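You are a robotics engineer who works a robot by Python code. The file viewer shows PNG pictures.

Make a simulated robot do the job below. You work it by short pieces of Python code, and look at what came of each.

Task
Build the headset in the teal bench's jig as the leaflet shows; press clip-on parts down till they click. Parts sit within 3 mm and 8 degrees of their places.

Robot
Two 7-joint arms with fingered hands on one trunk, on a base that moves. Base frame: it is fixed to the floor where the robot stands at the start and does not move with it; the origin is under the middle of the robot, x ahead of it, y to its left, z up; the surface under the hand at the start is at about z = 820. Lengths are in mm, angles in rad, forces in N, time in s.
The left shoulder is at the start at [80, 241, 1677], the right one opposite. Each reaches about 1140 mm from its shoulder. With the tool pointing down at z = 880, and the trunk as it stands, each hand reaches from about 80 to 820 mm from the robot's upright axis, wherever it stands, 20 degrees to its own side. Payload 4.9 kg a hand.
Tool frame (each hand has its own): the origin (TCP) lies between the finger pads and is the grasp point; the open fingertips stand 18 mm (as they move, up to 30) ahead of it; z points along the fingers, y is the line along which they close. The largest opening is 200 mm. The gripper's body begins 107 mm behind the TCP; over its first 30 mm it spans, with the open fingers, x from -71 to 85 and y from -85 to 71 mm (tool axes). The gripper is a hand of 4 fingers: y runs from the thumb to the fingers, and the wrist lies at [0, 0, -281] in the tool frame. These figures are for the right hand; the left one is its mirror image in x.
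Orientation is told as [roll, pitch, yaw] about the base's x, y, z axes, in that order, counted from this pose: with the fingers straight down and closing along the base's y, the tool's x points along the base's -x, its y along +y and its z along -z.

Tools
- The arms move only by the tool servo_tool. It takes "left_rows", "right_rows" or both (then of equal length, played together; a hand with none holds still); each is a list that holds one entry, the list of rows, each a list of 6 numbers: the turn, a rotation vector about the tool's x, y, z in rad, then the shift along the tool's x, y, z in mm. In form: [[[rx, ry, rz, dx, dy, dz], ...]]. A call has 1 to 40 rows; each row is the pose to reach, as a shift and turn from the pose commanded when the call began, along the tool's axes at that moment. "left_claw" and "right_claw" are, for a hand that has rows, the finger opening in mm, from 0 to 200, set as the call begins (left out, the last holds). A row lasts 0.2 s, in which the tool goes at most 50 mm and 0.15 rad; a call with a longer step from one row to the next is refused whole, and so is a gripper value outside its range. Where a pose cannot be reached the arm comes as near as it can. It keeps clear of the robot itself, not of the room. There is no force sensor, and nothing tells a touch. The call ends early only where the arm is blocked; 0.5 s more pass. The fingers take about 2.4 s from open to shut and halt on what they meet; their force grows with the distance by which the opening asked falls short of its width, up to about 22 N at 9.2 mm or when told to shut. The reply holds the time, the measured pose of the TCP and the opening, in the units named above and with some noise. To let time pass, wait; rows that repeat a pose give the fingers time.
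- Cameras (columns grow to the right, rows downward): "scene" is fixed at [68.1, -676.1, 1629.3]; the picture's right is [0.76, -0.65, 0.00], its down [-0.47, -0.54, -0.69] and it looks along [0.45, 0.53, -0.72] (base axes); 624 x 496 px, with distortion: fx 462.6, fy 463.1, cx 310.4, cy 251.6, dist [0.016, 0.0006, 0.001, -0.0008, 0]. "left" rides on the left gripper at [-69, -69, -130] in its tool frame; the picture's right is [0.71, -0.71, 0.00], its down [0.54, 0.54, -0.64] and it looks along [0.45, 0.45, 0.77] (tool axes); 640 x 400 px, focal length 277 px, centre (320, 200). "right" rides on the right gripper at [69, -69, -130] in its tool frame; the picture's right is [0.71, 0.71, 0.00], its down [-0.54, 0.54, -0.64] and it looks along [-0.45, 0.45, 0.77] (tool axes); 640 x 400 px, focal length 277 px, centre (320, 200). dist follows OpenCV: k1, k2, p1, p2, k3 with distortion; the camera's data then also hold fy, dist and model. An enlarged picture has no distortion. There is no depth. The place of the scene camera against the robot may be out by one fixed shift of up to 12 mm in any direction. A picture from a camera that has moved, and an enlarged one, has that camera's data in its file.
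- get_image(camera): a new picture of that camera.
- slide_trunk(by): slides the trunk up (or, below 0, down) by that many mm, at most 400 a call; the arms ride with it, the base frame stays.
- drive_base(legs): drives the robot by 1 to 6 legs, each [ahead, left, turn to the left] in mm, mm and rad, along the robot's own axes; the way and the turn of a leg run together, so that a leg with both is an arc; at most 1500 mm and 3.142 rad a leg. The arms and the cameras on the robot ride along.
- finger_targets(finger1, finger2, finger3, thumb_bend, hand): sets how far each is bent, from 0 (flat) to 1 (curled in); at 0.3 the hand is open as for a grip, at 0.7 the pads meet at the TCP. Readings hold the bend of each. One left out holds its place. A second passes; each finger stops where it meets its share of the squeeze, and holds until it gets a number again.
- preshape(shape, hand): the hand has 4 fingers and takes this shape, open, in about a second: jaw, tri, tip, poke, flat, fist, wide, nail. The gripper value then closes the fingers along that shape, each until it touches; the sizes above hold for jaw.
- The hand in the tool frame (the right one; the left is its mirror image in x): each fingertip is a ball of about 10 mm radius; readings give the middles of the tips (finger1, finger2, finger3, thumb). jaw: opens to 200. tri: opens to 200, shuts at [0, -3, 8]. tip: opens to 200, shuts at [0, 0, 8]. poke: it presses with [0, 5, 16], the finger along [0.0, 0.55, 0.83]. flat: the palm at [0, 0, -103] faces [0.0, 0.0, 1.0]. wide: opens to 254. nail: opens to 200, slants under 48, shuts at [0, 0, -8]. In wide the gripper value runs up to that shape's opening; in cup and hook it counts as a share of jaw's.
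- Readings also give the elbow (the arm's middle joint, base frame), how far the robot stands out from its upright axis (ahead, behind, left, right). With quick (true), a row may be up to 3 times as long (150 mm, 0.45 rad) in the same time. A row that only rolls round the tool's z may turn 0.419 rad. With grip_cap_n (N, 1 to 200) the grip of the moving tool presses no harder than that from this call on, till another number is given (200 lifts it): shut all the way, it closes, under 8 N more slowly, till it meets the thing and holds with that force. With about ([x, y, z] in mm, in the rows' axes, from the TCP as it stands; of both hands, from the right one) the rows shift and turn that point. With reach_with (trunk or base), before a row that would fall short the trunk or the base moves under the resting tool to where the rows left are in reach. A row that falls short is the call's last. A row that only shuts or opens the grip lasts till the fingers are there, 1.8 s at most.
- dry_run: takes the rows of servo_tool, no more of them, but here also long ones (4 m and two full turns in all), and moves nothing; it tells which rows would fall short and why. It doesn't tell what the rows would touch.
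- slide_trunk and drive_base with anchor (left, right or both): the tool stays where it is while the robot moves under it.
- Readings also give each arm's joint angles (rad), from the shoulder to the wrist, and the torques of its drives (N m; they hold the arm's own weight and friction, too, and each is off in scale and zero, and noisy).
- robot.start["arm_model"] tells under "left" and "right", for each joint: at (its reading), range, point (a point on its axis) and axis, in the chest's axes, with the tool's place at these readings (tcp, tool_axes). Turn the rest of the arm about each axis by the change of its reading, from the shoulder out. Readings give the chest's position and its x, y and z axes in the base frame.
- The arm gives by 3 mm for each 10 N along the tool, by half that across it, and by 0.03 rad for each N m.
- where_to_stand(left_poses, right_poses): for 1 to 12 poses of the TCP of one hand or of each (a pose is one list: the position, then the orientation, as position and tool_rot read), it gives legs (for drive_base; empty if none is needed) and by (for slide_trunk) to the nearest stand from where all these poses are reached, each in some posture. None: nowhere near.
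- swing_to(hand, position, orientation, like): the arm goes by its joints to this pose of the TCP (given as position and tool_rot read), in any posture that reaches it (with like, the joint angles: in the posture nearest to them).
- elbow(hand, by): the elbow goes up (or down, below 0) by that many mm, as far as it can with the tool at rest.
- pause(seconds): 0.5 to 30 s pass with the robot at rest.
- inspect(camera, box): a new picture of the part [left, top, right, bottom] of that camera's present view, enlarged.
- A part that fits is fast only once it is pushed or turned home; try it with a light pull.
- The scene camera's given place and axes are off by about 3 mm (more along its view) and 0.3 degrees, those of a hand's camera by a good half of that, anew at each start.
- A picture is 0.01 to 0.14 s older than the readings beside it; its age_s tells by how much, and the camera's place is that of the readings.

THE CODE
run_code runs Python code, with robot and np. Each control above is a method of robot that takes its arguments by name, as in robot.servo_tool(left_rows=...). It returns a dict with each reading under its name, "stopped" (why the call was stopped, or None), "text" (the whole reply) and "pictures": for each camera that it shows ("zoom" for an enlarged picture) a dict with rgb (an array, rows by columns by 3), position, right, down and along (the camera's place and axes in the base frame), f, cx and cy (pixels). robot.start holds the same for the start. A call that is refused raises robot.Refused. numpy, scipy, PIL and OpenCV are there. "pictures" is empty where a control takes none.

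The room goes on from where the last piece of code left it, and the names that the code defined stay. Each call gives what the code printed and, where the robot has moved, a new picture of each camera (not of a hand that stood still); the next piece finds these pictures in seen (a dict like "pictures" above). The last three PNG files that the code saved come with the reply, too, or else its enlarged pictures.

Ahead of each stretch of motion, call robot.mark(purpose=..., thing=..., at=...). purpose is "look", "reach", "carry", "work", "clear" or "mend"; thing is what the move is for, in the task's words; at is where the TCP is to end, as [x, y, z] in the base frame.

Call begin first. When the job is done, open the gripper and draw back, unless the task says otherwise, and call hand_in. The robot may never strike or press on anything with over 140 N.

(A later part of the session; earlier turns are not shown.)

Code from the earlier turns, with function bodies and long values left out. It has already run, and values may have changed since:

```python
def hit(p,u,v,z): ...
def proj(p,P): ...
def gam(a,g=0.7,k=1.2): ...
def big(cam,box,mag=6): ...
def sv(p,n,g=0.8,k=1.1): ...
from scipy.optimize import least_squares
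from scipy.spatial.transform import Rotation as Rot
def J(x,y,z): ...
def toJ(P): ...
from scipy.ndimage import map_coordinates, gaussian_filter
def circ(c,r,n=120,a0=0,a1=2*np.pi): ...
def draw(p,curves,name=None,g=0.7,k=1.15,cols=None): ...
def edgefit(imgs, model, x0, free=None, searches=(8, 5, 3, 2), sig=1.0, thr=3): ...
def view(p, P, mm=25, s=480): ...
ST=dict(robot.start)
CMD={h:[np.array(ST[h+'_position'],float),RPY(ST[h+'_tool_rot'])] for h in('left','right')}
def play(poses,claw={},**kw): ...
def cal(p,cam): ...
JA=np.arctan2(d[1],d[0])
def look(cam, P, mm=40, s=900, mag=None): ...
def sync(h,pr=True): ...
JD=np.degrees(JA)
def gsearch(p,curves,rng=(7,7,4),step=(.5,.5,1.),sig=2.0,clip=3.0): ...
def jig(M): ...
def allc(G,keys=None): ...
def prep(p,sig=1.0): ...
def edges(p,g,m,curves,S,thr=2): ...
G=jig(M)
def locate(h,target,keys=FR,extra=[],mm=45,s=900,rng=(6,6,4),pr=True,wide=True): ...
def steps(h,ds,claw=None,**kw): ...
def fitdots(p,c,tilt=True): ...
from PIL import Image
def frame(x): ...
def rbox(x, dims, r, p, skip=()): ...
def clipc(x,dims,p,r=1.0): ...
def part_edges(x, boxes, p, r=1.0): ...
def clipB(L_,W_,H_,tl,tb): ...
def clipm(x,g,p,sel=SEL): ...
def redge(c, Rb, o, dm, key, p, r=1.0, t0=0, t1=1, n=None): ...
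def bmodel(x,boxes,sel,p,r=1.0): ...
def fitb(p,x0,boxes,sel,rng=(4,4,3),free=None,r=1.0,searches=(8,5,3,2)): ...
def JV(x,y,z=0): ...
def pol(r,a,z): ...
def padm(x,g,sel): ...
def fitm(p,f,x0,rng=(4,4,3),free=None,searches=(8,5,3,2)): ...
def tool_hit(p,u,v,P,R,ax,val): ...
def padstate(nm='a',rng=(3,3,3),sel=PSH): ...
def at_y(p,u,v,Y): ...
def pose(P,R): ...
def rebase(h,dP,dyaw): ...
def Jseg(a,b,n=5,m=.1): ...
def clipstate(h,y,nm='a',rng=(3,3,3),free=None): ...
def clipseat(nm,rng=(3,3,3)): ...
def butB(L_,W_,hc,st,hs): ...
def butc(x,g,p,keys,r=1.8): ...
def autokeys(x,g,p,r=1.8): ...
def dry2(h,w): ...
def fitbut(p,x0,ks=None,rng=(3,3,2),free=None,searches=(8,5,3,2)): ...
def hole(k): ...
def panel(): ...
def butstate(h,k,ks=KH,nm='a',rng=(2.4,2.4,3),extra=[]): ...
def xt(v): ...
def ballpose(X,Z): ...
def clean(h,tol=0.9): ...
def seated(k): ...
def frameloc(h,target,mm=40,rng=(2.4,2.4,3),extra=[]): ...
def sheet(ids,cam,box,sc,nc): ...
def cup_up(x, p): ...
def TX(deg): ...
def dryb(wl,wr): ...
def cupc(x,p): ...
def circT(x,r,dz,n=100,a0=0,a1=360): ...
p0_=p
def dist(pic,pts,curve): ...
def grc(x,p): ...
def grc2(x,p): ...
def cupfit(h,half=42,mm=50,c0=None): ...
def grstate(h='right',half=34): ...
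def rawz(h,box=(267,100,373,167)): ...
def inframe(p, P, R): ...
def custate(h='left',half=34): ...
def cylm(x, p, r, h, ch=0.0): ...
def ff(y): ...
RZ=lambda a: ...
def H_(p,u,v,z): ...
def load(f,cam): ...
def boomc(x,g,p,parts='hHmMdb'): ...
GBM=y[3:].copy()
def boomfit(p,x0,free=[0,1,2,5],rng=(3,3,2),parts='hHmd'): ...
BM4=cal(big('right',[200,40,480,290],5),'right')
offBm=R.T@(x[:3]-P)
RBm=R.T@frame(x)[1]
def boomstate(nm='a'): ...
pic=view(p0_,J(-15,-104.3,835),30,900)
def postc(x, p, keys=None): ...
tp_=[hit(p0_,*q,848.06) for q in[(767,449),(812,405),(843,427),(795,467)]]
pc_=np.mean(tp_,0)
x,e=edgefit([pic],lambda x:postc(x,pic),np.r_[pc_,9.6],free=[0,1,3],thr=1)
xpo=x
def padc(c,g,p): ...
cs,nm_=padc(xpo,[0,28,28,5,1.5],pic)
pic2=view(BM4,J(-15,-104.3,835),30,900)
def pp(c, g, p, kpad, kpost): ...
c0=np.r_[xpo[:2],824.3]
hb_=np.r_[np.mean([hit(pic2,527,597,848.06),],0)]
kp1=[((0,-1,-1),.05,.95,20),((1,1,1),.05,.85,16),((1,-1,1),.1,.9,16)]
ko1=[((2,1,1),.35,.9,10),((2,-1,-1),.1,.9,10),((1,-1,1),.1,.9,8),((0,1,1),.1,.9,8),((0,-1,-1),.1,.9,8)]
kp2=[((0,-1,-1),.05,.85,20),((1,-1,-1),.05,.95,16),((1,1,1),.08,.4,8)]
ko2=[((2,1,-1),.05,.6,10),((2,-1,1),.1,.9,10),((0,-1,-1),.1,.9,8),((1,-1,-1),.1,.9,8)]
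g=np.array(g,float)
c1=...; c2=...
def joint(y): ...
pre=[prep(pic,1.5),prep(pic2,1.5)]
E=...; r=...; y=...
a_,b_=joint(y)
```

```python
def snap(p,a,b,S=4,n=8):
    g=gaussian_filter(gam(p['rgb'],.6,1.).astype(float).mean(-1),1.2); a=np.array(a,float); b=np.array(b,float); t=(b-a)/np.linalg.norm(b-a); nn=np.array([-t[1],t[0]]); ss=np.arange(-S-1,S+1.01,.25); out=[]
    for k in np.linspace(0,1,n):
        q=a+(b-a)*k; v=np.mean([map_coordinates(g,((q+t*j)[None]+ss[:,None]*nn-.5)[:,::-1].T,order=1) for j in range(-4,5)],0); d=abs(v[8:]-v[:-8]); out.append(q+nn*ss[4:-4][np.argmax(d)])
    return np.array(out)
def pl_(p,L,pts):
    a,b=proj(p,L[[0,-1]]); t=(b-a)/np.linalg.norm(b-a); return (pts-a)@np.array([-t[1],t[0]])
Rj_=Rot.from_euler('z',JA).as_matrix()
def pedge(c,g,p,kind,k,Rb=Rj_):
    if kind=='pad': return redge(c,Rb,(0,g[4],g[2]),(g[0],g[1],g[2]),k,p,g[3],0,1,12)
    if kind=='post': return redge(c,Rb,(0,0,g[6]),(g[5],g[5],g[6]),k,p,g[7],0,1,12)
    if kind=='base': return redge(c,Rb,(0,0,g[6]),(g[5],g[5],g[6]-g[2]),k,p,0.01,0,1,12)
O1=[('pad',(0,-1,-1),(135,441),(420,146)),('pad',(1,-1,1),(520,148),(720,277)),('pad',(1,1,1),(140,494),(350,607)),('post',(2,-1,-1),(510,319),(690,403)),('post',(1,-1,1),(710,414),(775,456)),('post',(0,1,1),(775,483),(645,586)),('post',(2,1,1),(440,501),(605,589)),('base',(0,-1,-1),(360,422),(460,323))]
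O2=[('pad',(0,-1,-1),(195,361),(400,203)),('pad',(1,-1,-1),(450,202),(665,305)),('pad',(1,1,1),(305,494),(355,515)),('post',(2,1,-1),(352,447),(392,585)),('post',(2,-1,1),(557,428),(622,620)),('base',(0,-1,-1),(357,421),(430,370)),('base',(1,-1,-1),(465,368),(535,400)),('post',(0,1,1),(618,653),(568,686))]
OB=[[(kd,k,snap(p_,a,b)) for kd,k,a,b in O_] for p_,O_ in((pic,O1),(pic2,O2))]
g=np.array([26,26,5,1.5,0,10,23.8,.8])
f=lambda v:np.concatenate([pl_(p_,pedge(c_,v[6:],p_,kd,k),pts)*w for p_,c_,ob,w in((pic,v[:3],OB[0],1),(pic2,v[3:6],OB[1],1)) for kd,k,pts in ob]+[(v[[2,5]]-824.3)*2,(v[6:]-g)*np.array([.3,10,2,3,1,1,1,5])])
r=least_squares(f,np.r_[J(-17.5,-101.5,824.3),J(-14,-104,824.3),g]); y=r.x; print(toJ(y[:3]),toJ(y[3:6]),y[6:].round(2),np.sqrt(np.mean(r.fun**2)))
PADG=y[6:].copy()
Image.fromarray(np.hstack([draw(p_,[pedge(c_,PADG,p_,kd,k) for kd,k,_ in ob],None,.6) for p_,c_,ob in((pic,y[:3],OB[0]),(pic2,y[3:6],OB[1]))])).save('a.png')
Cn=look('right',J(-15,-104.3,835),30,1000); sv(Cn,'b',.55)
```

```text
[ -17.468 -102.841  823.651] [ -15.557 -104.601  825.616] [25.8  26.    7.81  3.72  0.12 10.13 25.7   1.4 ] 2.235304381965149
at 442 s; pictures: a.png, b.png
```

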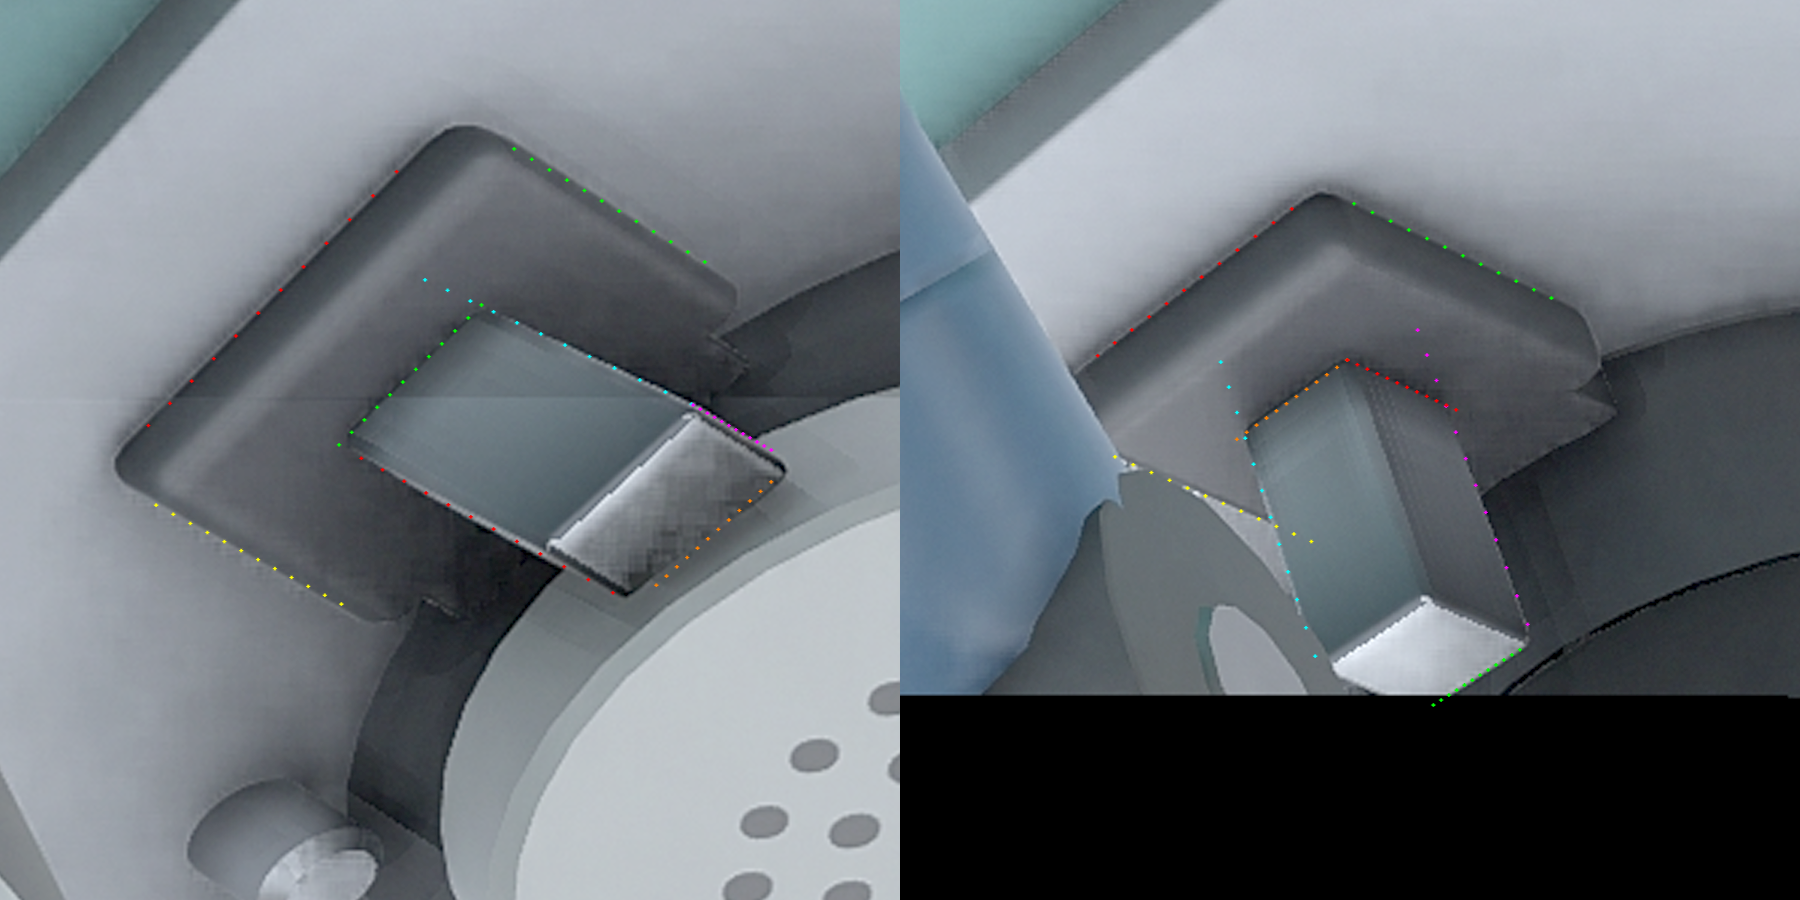

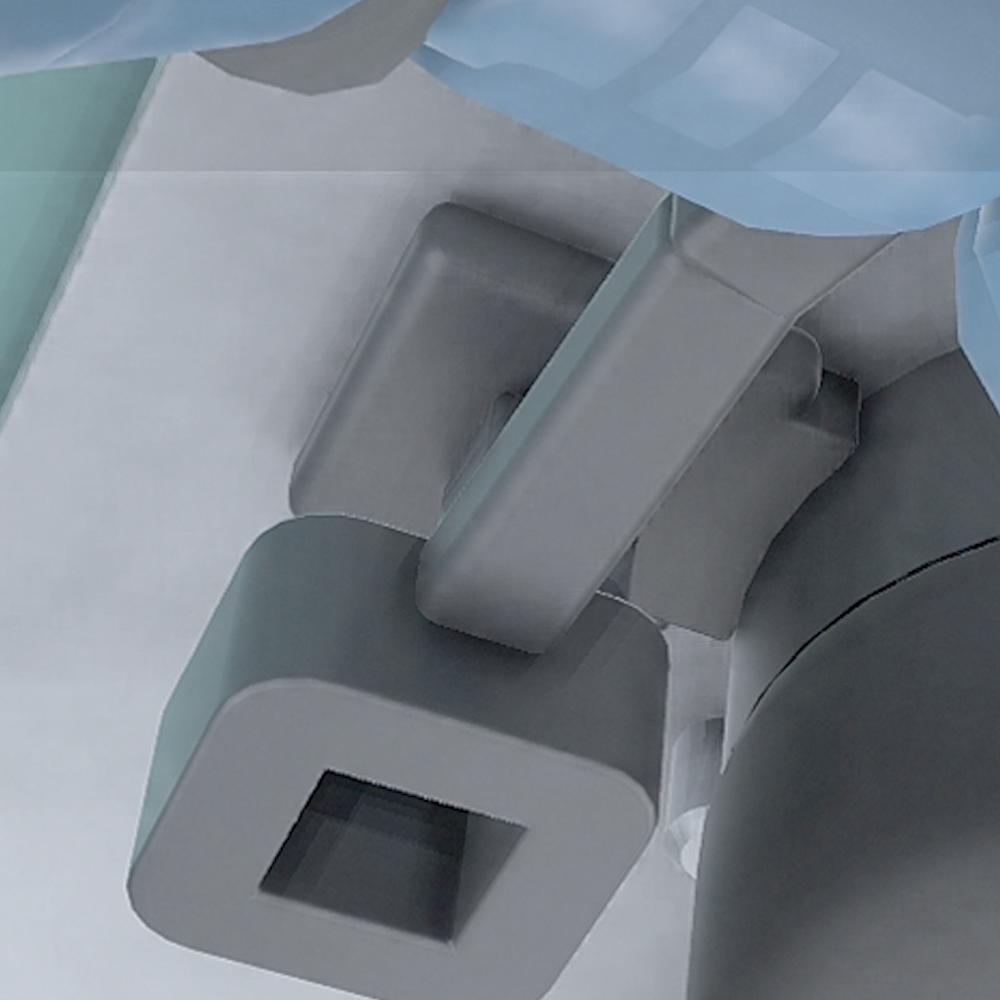

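```python
cN=J(-15.5,-103.5,824.3); print(rbox(np.r_[cN+[0,0,5],0,0,JA],(26,26,5),1.5,Cn)[1],toJ(Cn['position']))
k_y=[k for k in rbox(np.r_[cN+[0,0,5],0,0,JA],(26,26,5),1.5,Cn)[1] if k[0]==0 and k[1]==-1][0]
O3=[('pad',k_y,(303,454),(413,236)),('pad',(1,-1,-1),(470,208),(600,256)),('post',(2,-1,1),(636,548),(631,588))]
OB3=[(kd,k,snap(Cn,a,b)) for kd,k,a,b in O3]
g=np.array([26,26,5,1.7,0,10,23.8,.8])
RZr=lambda a:Rot.from_euler('z',JA+a).as_matrix()
def f(v):
    gg=v[12:]
    return np.concatenate([pl_(p_,pedge(c_[:3],gg,p_,kd,k,RZr(c_[3])),pts) for p_,c_,ob in((pic,v[:4],OB[0]),(pic2,v[4:8],OB[1]),(Cn,v[8:12],OB3)) for kd,k,pts in ob]+[(v[[2,6,10]]-824.3)*2,v[[3,7,11]]*100,(gg-g)*np.array([1,10,10,10,3,2,2,10])])
r=least_squares(f,np.r_[J(-17.5,-102.5,824.3),0,J(-15,-104,824.3),0,cN,0,g],x_scale=np.r_[[1,1,1,.01]*3,[1]*8]); y=r.x
for i in(0,4,8): print(toJ(y[i:i+3]).round(2),np.degrees(y[i+3]).round(2))
print(y[12:].round(2),np.sqrt(np.mean(r.fun**2))); PADG=y[12:].copy()
P,R=sync('right',False); x0=np.r_[P+R@offBm,Rot.from_matrix(R@RBm).as_euler('xyz')]
Wn=cal(big('right',[40,0,600,320],2.5),'right')
xb_,e=edgefit([Cn,Wn],lambda x:boomc(x,GBM,Cn,'hHmd'),x0,thr=1.5,searches=(8,5,3,2)); print('boom',toJ(xb_[:3]).round(2),np.degrees(xb_[3:]).round(2),e,toJ(x0[:3]))
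cc=y[8:11]+JV(0,44.1,0)
draw(Cn,[pedge(y[8:11],PADG,Cn,kd,k,RZr(y[11])) for kd,k,_ in OB3]+[pedge(y[8:11],PADG,Cn,'base',(0,-1,-1),RZr(y[11])),circ(cc+[0,0,18.1],29,300),circ(cc,29,300)]+boomc(xb_,GBM,Cn,'hH'),'a',.55)
draw(Wn,allc(G,['pegR','pegL','plate','disc','screw'])+[circ(cc+[0,0,18.1],29,100),circ(cc+JV(0,120.4,18.1),29,100)],'b',.6)
```

```text
[(0, 1, 1), (0, -1, -1), (1, 1, 1), (1, -1, -1), (2, 1, -1), (2, -1, 1)] [-162.396 -145.46   989.612]
[ -17.46 -103.44  825.21] -1.67
[ -15.56 -104.49  826.45] 0.33
[ -14.09 -101.48  823.03] 0.53
[25.6  26.    6.62  2.47 -0.06  9.83 24.6   0.88] 2.4744942809220434
boom [ -15.63 -107.61  853.27] [-1.75  0.71 -7.68] (0.21, 252, 269) [ -15.692 -107.62   853.447]
at 442 s; pictures: a.png, b.png
```

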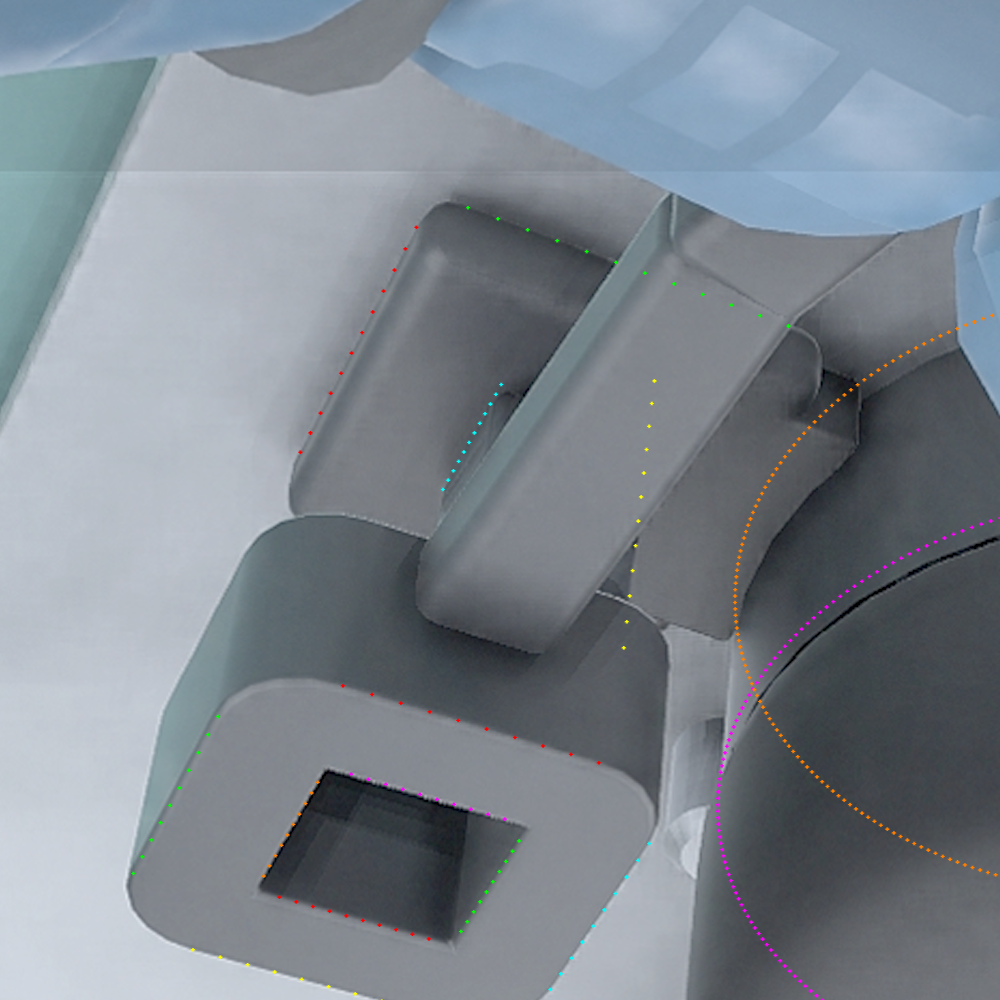

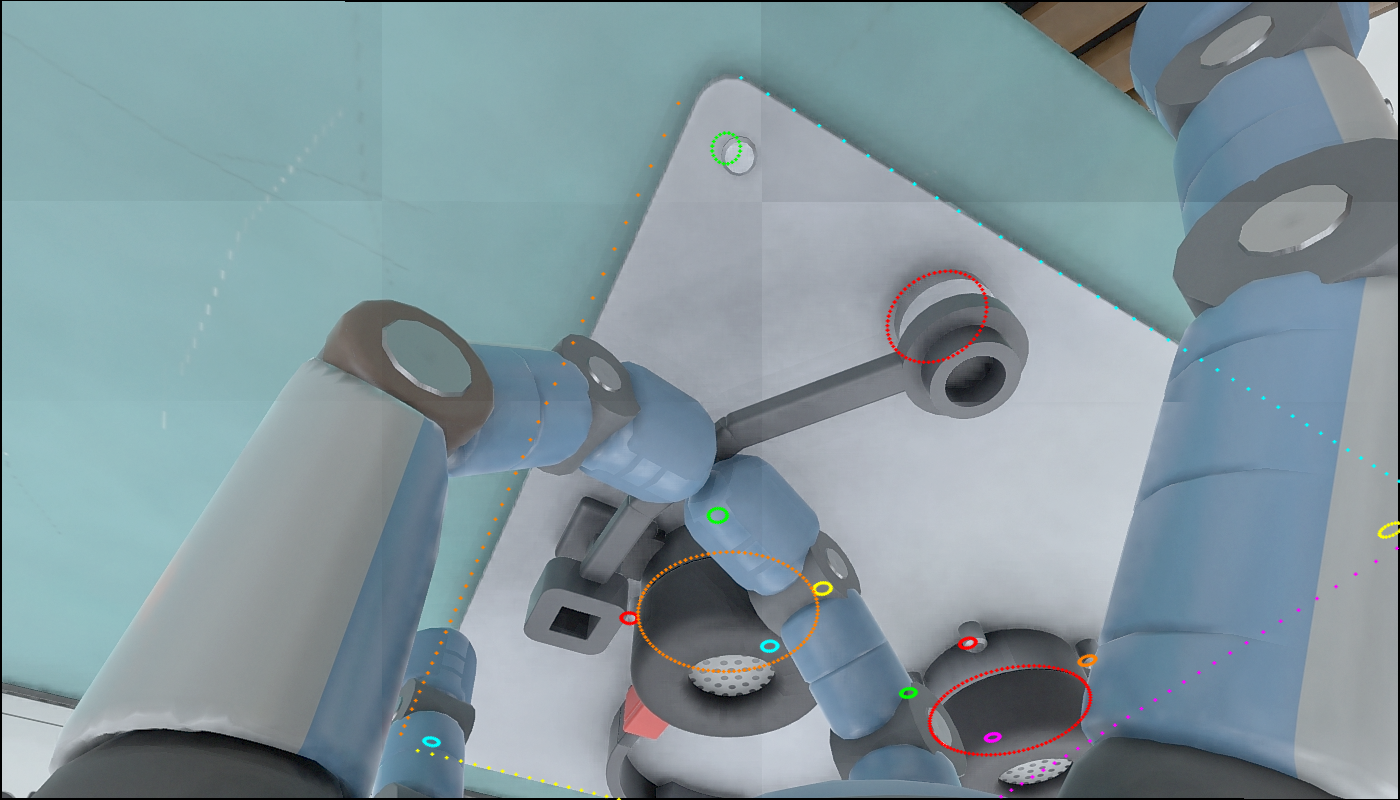

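```python
def about(h,piv_tool,Rw,d):
    p0,R0_=CMD[h]; pv=p0+R0_@piv_tool; R1=Rw@R0_; return (pv+np.array(d,float)-R1@piv_tool,R1)
Rw=Rot.from_euler('xy',[1.5,-0.5],degrees=True).as_matrix()
a1=about('right',offBm,Rw,JV(0,3.8,-1.2)); a2=about('right',offBm,Rw,JV(0,5.7,-2.6))
play({'right':[a1,a2]})
Cn=look('right',J(-15,-104.3,838),30,1000); Wn=cal(big('right',[40,0,600,320],2.5),'right'); Fn=cal(big('right',[240,190,470,320],6),'right')
P,R=sync('right'); x0=np.r_[P+R@offBm,Rot.from_matrix(R@RBm).as_euler('xyz')]
xb_,e=edgefit([Cn,Wn],lambda x:boomc(x,GBM,Cn,'hHmd'),x0,thr=1.5,searches=(8,5,3,2)); print('boom',toJ(xb_[:3]).round(2),np.degrees(xb_[3:]).round(2),e,toJ(x0[:3]))
sv(Cn,'a',.55); sv(Fn,'b',.55)
```

```text
right t 442.8 pos [362.3 -93.  857.6] rot [  1.49   0.57 -25.84] err [0.1 0.6 1.9] [0.09 0.36 0.11] w 0.1 stop None
right now [363.78 -94.08 857.3 ] [  1.42   0.55 -25.82] off [ 1.56 -0.49  1.64] [0.02 0.37 0.13] 0
boom [ -13.33 -103.63  851.48] [-0.26  0.41 -7.76] (0.19, 257, 273) [ -13.373 -103.654  851.645]
at 443 s; pictures: scene, right, a.png, b.png
```

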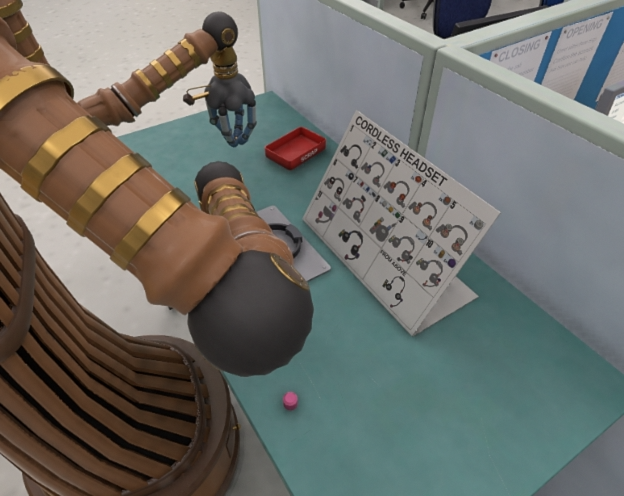

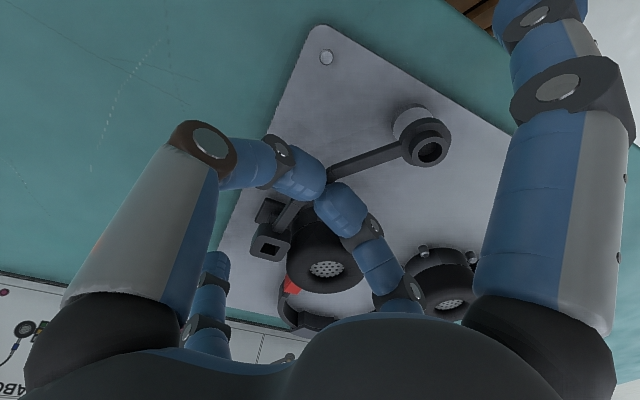

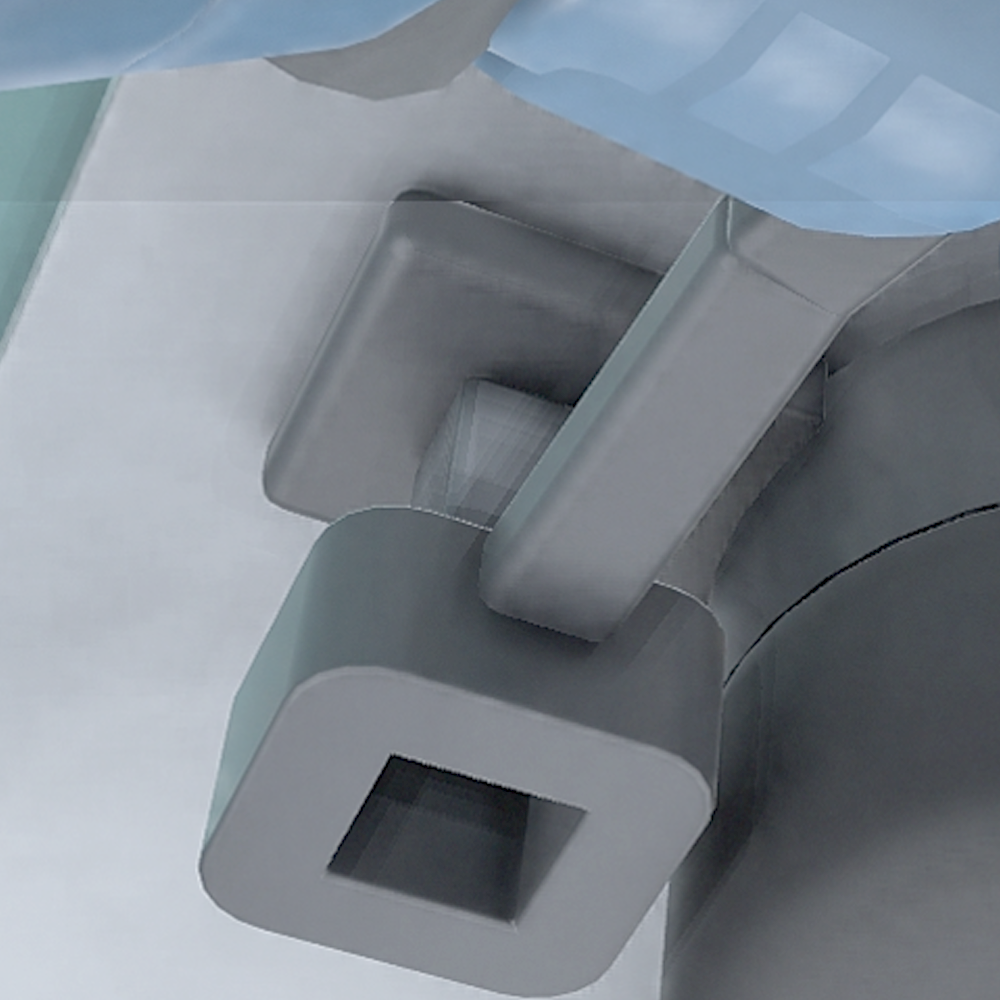

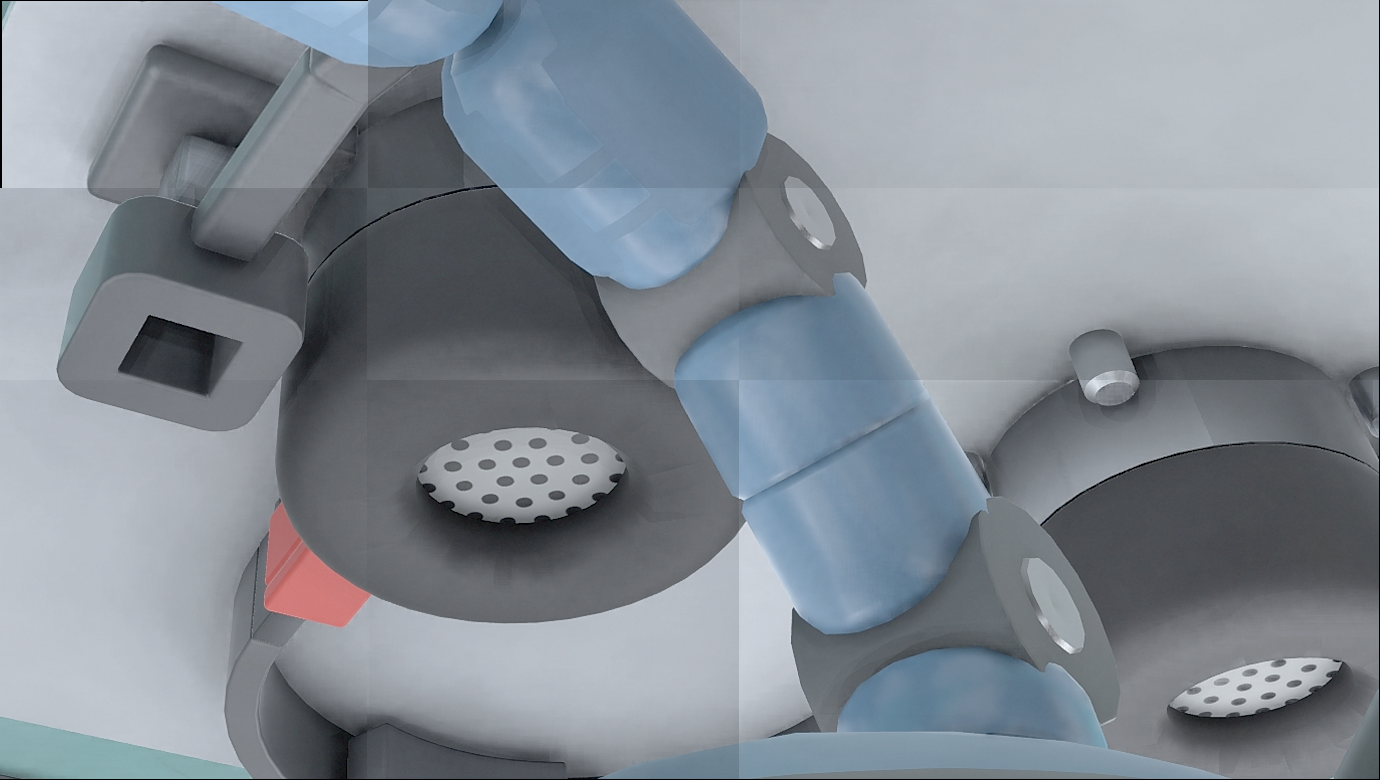

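```python
def darkpts(p,pts,S=5):
    g=gaussian_filter(p['rgb'].astype(float).mean(-1),0.7); out=[]
    for u,v in pts:
        vv=np.arange(v-S,v+S+.01,.2); a=map_coordinates(g,[vv-.5,np.full_like(vv,u-.5)],order=1); out.append((u,vv[np.argmin(a)]))
    return np.array(out)
sR=darkpts(Fn,[(320,263),(340,244),(360,229),(385,214),(410,203),(440,193),(470,187)]); sL=darkpts(Fn,[(1050,515),(1080,493),(1120,472),(1160,457),(1200,447),(1250,442),(1300,445),(1340,454),(1370,466)])
O4=[('pad',(0,-1,-1),(278,440),(385,222)),('pad',(1,-1,-1),(480,209),(650,269)),('pad',(1,1,1),(282,506),(320,518)),('base',(1,-1,-1),(490,382),(560,403)),('base',(0,-1,-1),(422,460),(458,394))]
OB4=[(kd,k,snap(Cn,a,b)) for kd,k,a,b in O4]
def fr(v,use=(1,1,1)):
    Rb=RZr(v[3]); c=v[:3]; cR=c+Rb@[0,44.1,18.1]; cL=c+Rb@[0,164.5,18.1]
    def cd(cc,pts):
        X=np.array([hit(Fn,u,w,cc[2]) for u,w in pts]); return (np.linalg.norm((X-cc)[:,:2],axis=1)-28.9)*6
    return np.r_[np.concatenate([pl_(Cn,pedge(c,PADG,Cn,kd,k,Rb),pts) for kd,k,pts in OB4])*.4*use[0],cd(cR,sR)*use[1],cd(cL,sL)*use[2],v[3]*30]
for use in((1,1,1),(1,1,0),(0,1,1),(1,0,1)):
    r=least_squares(lambda v:fr(v,use),np.r_[J(-14,-103,824.3),0],x_scale=[1,1,1,.01]); v=r.x; print(use,toJ(v[:3]).round(2),np.degrees(v[3]).round(2),np.sqrt(np.mean(r.fun**2)).round(2),'hub-post',(toJ(xb_[:3])-toJ(v[:3])).round(2))
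    if use==(1,1,1): vF=v.copy()
C_,Pn,Rn,Wd=locate('right',J(-15,-104.3,848),keys=['plate','disc','screw'],mm=42,s=600,rng=(4,4,3))
xg_,n_=fitdots(Fn,vF[:3]+RZr(vF[3])@[0,44.1,37.1],tilt=False); print('grille',toJ(xg_[:3]),n_,'hub-grille',toJ(xb_[:3])-toJ(xg_[:3]))
draw(Cn,[pedge(vF[:3],PADG,Cn,kd,k,RZr(vF[3])) for kd,k,_ in OB4],'a',.55)
```

```text
(1, 1, 1) [ -13.91 -103.03  825.73] -0.07 1.38 hub-post [ 0.58 -0.6  25.76]
(1, 1, 0) [ -13.68 -103.04  825.51] -1.07 1.08 hub-post [ 0.35 -0.59 25.98]
(0, 1, 1) [ -12.74 -103.2   825.85] 0.4 0.16 hub-post [-0.59 -0.43 25.63]
(1, 0, 1) [ -13.98 -103.1   825.74] -0.07 1.06 hub-post [ 0.65 -0.53 25.75]
locate [-2.1  -1.9  -1.75] [ 0.32 -0.16 -0.04] close 1/1 wide 84/91 true-cmd [-0.55 -2.4  -0.17]
grille [-12.497 -58.615 862.652] (17, 0.032) hub-grille [ -0.833 -45.016 -11.167]
at 443 s; pictures: a.png
```

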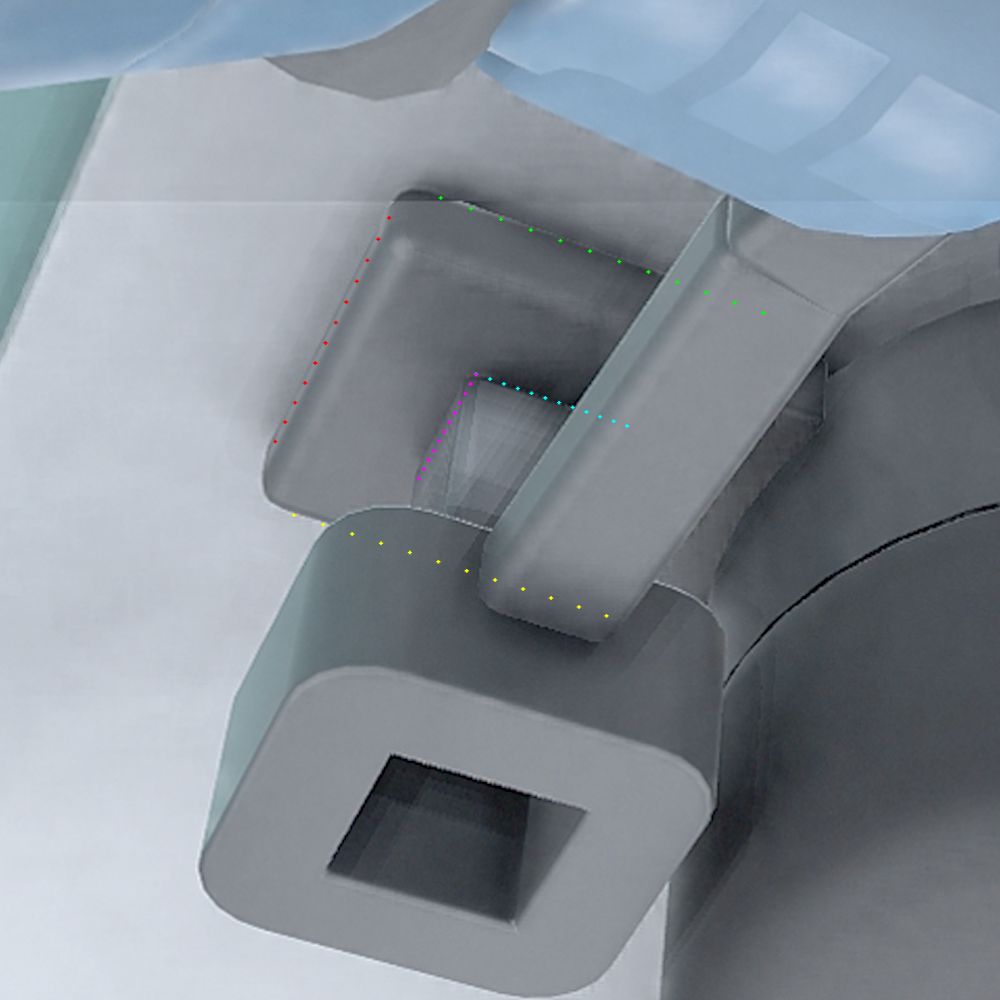

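```python
for hp in(4,5,6,6.6):
    out=[]
    for (kd,k,pts),z in zip(OB4,(825.8+.4,825.8+.4,825.8+hp-.4,825.8+hp,825.8+hp)):
        X=np.array([toJ(hit(Cn,u,w,z)) for u,w in pts]).mean(0)-toJ(xb_[:3]); out.append(round(X[1] if k[0]==0 else X[0],2))
    print(hp,'pad -y, pad -x, pad +x, foot -x, foot -y',out)
cU_=np.array([toJ(hit(Cn,u,w,825.8+5)) for u,w in[(403,255),(290,480)]])-toJ(xb_[:3]); print(cU_)
```

```text
4 pad -y, pad -x, pad +x, foot -x, foot -y [np.float64(-12.0), np.float64(-12.65), np.float64(13.54), np.float64(-2.91), np.float64(-4.01)]
5 pad -y, pad -x, pad +x, foot -x, foot -y [np.float64(-12.0), np.float64(-12.65), np.float64(12.51), np.float64(-3.84), np.float64(-4.24)]
6 pad -y, pad -x, pad +x, foot -x, foot -y [np.float64(-12.0), np.float64(-12.65), np.float64(11.48), np.float64(-4.76), np.float64(-4.48)]
6.6 pad -y, pad -x, pad +x, foot -x, foot -y [np.float64(-12.0), np.float64(-12.65), np.float64(10.86), np.float64(-5.32), np.float64(-4.62)]
[[-11.22  -11.235 -20.685]
 [  9.467 -11.081 -20.685]]
at 443 s; pictures: none, as the robot has not moved
```

```python
o=JV(0.5,0.7,0); tq0=ST['right_joint torques']
steps('right',[o+[0,0,-0.3],o+[0,0,-2.2],o+[0,0,-4.2]]); print(tq0,ST['right_joint torques'])
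def boomnow(nm='a'):
    global Cn,Wn
    C_,Pn,Rn,Wd=locate('right',J(-15,-104.3,838),keys=['plate','disc','screw'],mm=30,s=1000,rng=(4,4,3)); Cn,Wn=C_,Wd
    x0=np.r_[Pn+Rn@offBm,Rot.from_matrix(Rn@RBm).as_euler('xyz')]
    x,e=edgefit([Cn,Wn],lambda x:boomc(x,GBM,Cn,'hHmd'),x0,thr=1.5,searches=(8,5,3,2)); print('boom',toJ(x[:3]).round(2),(np.degrees(x[3:])-[0,0,JD]).round(2),e,'pred',toJ(x0[:3]).round(2))
    c,Rb=frame(x); print('mic',toJ(c+Rb@[GBM[3],GBM[4],0]).round(2)); draw(Cn,boomc(x,GBM,Cn,'hH'),nm,.55); return x
x=boomnow()
```

```text
right t 443.7 pos [361.8 -92.9 853.9] rot [  1.49   0.46 -25.84] err [-1.   0.1  2.4] [0.04 0.26 0.11] w 0.1 stop None
[-2.37, 19.5, 10.36, 11.93, 0.44, 0.23, -0.38] [-3.15, 18.91, 10.92, 11.89, 0.45, 0.15, -0.44]
locate [-0.81 -1.55 -1.46] [ 0.02 -0.05 -0.06] close 4/4 wide 73/78 true-cmd [-1.08 -1.2  -0.08]
boom [ -15.3  -104.35  847.06] [ 0.13 -0.95  0.08] (0.22, 257, 269) pred [ -15.38 -104.12  845.89]
mic [-124.69  -58.85  845.36]
at 444 s; pictures: scene, right, a.png
```

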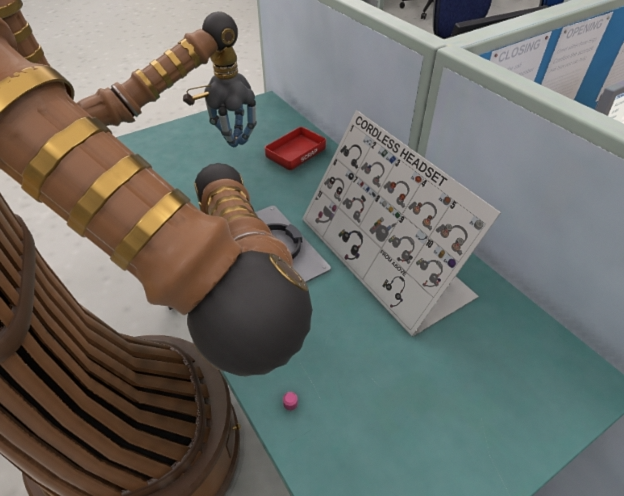

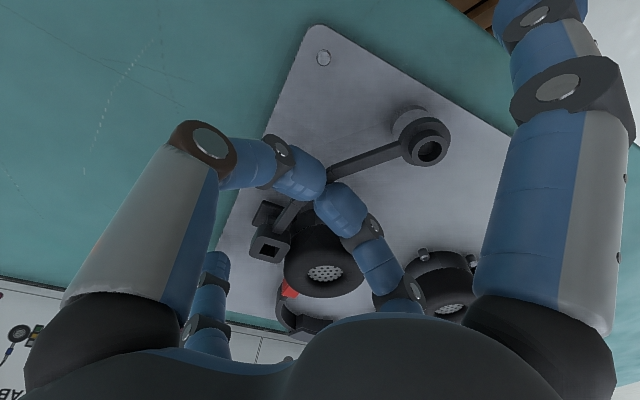

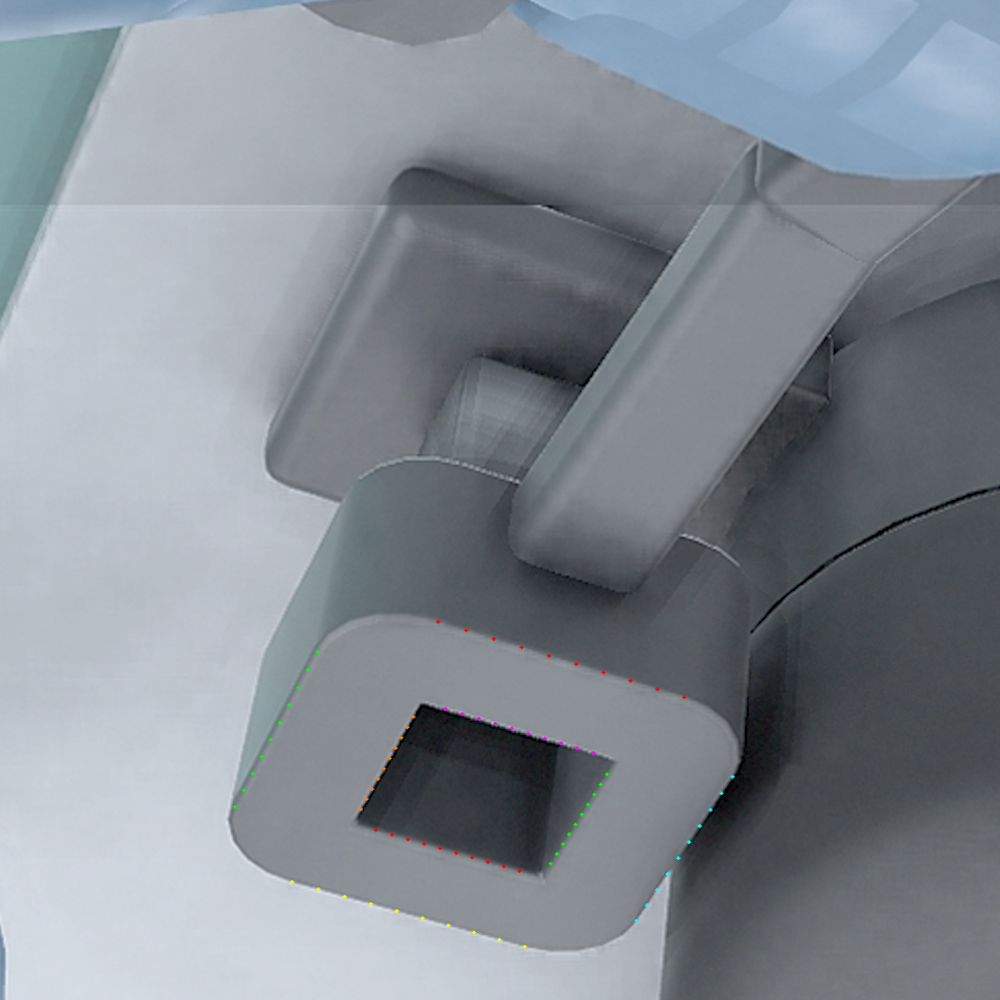

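```python
def hubpost(pr=True):
    Fn=cal(big('right',[240,190,470,320],6),'right'); Wn=cal(big('right',[200,40,480,290],4),'right'); Cn=look('right',J(-15,-104.3,838),30,1000)
    P,R=sync('right',False); x0=np.r_[P+R@offBm,Rot.from_matrix(R@RBm).as_euler('xyz')]
    xb,e=edgefit([Cn,Wn],lambda x:boomc(x,GBM,Cn,'hHmd'),x0,thr=1.5,searches=(12,8,5,3,2))
    c=J(-15,-60.2,842.4)+(xb[:3]-J(-15.3,-104.3,xb[2]))
    f=lambda v:[circ(v[:3],28.9,24,np.radians(183+JD),np.radians(262+JD))[4:],circ(v[:3]+RZr(v[3])@[0,120.4,0],28.9,30,np.radians(170+JD),np.radians(275+JD))]
    v=np.r_[c+[0,0,1.4],0]
    for S in(9,5,3):
        pts=[darkpts(Fn,proj(Fn,cv),S) for cv in f(v)]
        def res(v):
            cs=[v[:3],v[:3]+RZr(v[3])@[0,120.4,0]]
            return np.concatenate([np.linalg.norm((np.array([hit(Fn,u,w,cc[2]) for u,w in q])-cc)[:,:2],axis=1)-28.9 for cc,q in zip(cs,pts)]+[[v[3]*5]])
        r=least_squares(res,v,loss='cauchy',f_scale=.1,x_scale=[1,1,1,.01]); v=r.x
    po=v[:3]+RZr(v[3])@[0,-44.1,0]
    xg_,n_=fitdots(Fn,v[:3]+[0,0,19],tilt=False)
    print('seam: post-hub',(toJ(po)-toJ(xb[:3])).round(2),'yaw',np.degrees(v[3]).round(2),np.median(abs(r.fun)).round(3),'| grille: post-hub',(toJ(xg_[:3]+RZr(v[3])@[0,-44.1,-19])-toJ(xb[:3])).round(2),n_,'| boom',(np.degrees(xb[3:])-[0,0,JD]).round(2))
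    draw(Fn,f(v),'b',.55); return Cn,xb,v,po
Cn,xb_,v,po=hubpost()
zp_=po[2]-18.1
for dzz in(0,):
    c_=np.r_[po[:2],zp_]; g5=np.array([26,26,5,1.5,0,10,23.3,.8])
    draw(Cn,[pedge(c_,g5,Cn,kd,k,RZr(v[3])) for kd,k in[('pad',(0,-1,-1)),('pad',(1,-1,-1)),('pad',(1,1,1)),('base',(1,-1,-1)),('base',(0,-1,-1)),('post',(2,1,-1))]],'a',.55)
```

```text
seam: post-hub [ 0.25 -1.03 -4.57] yaw 0.21 0.045 | grille: post-hub [ 0.7  -0.61 -4.78] (16, 0.024) | boom [ 0.12 -0.86  0.18]
at 444 s; pictures: b.png, a.png
```

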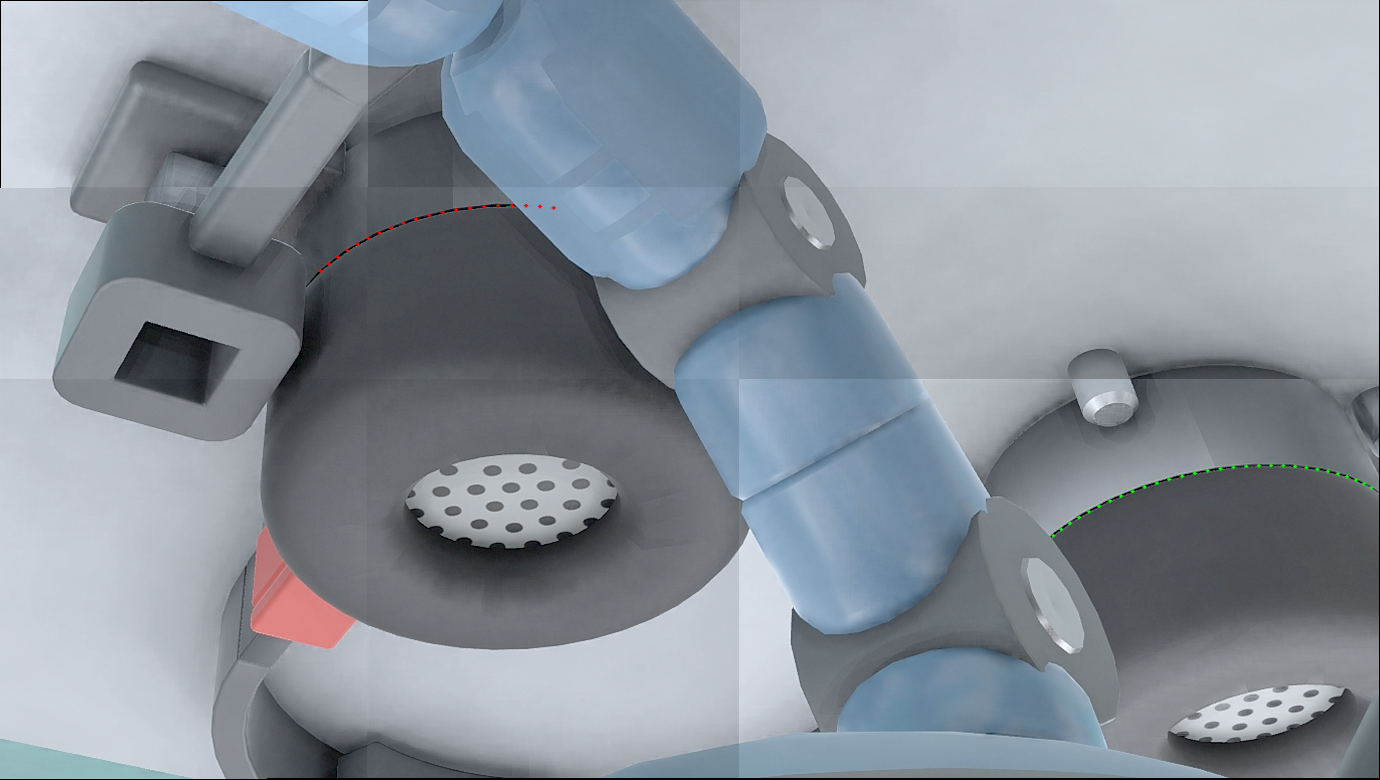

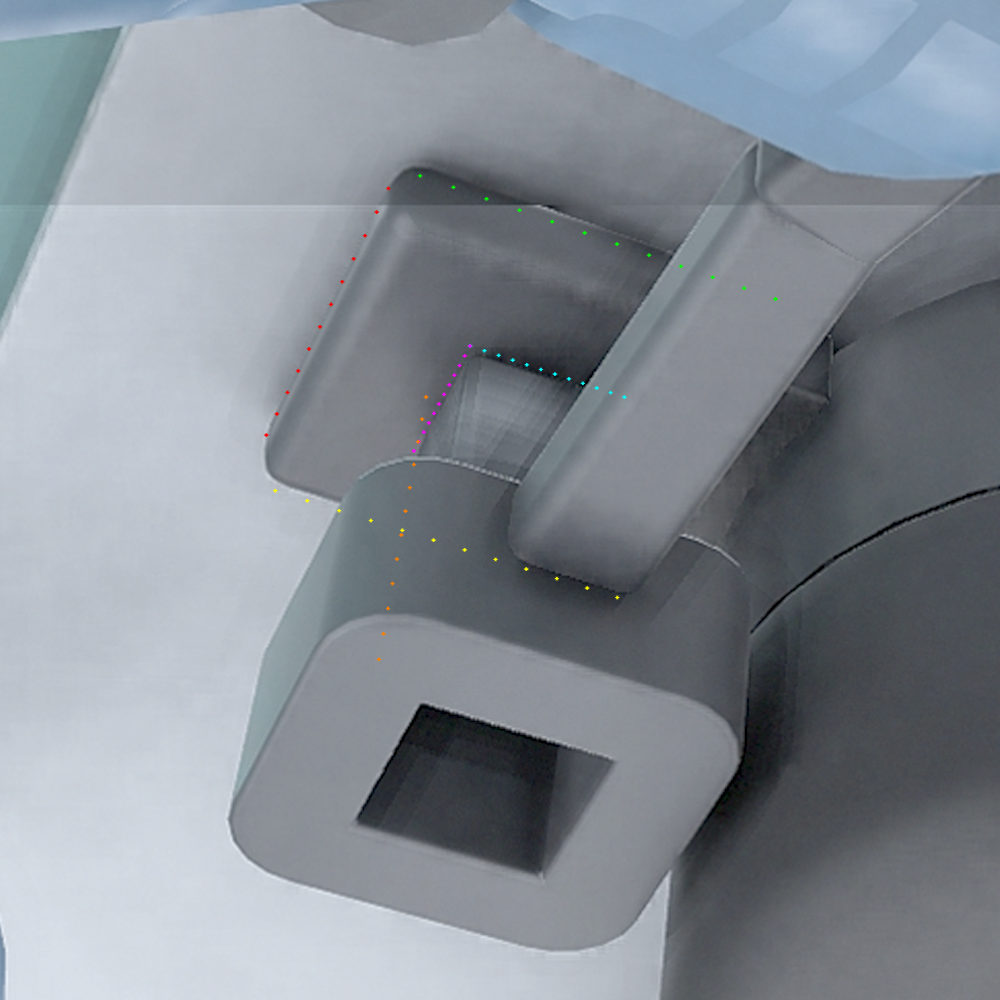

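```python
steps('right',[JV(0.2,-0.8,-0.3)])
Cn,xb_,v,po=hubpost(); P,R=sync('right',False); print('hub over pred',xb_[2]-(P+R@offBm)[2]); sv(Cn,'a',.55)
```

```text
right t 444.1 pos [361.6 -93.  852.5] rot [  1.49   0.46 -25.84] err [-1.3  0.8  1.3] [0.04 0.26 0.11] w 0.1 stop None
seam: post-hub [-0.46 -0.26 -3.88] yaw 0.15 0.054 | grille: post-hub [-0.03  0.13 -4.11] (15, 0.019) | boom [ 0.43 -1.    0.49]
hub over pred 1.2276608428404643
at 444 s; pictures: scene, b.png, a.png
```

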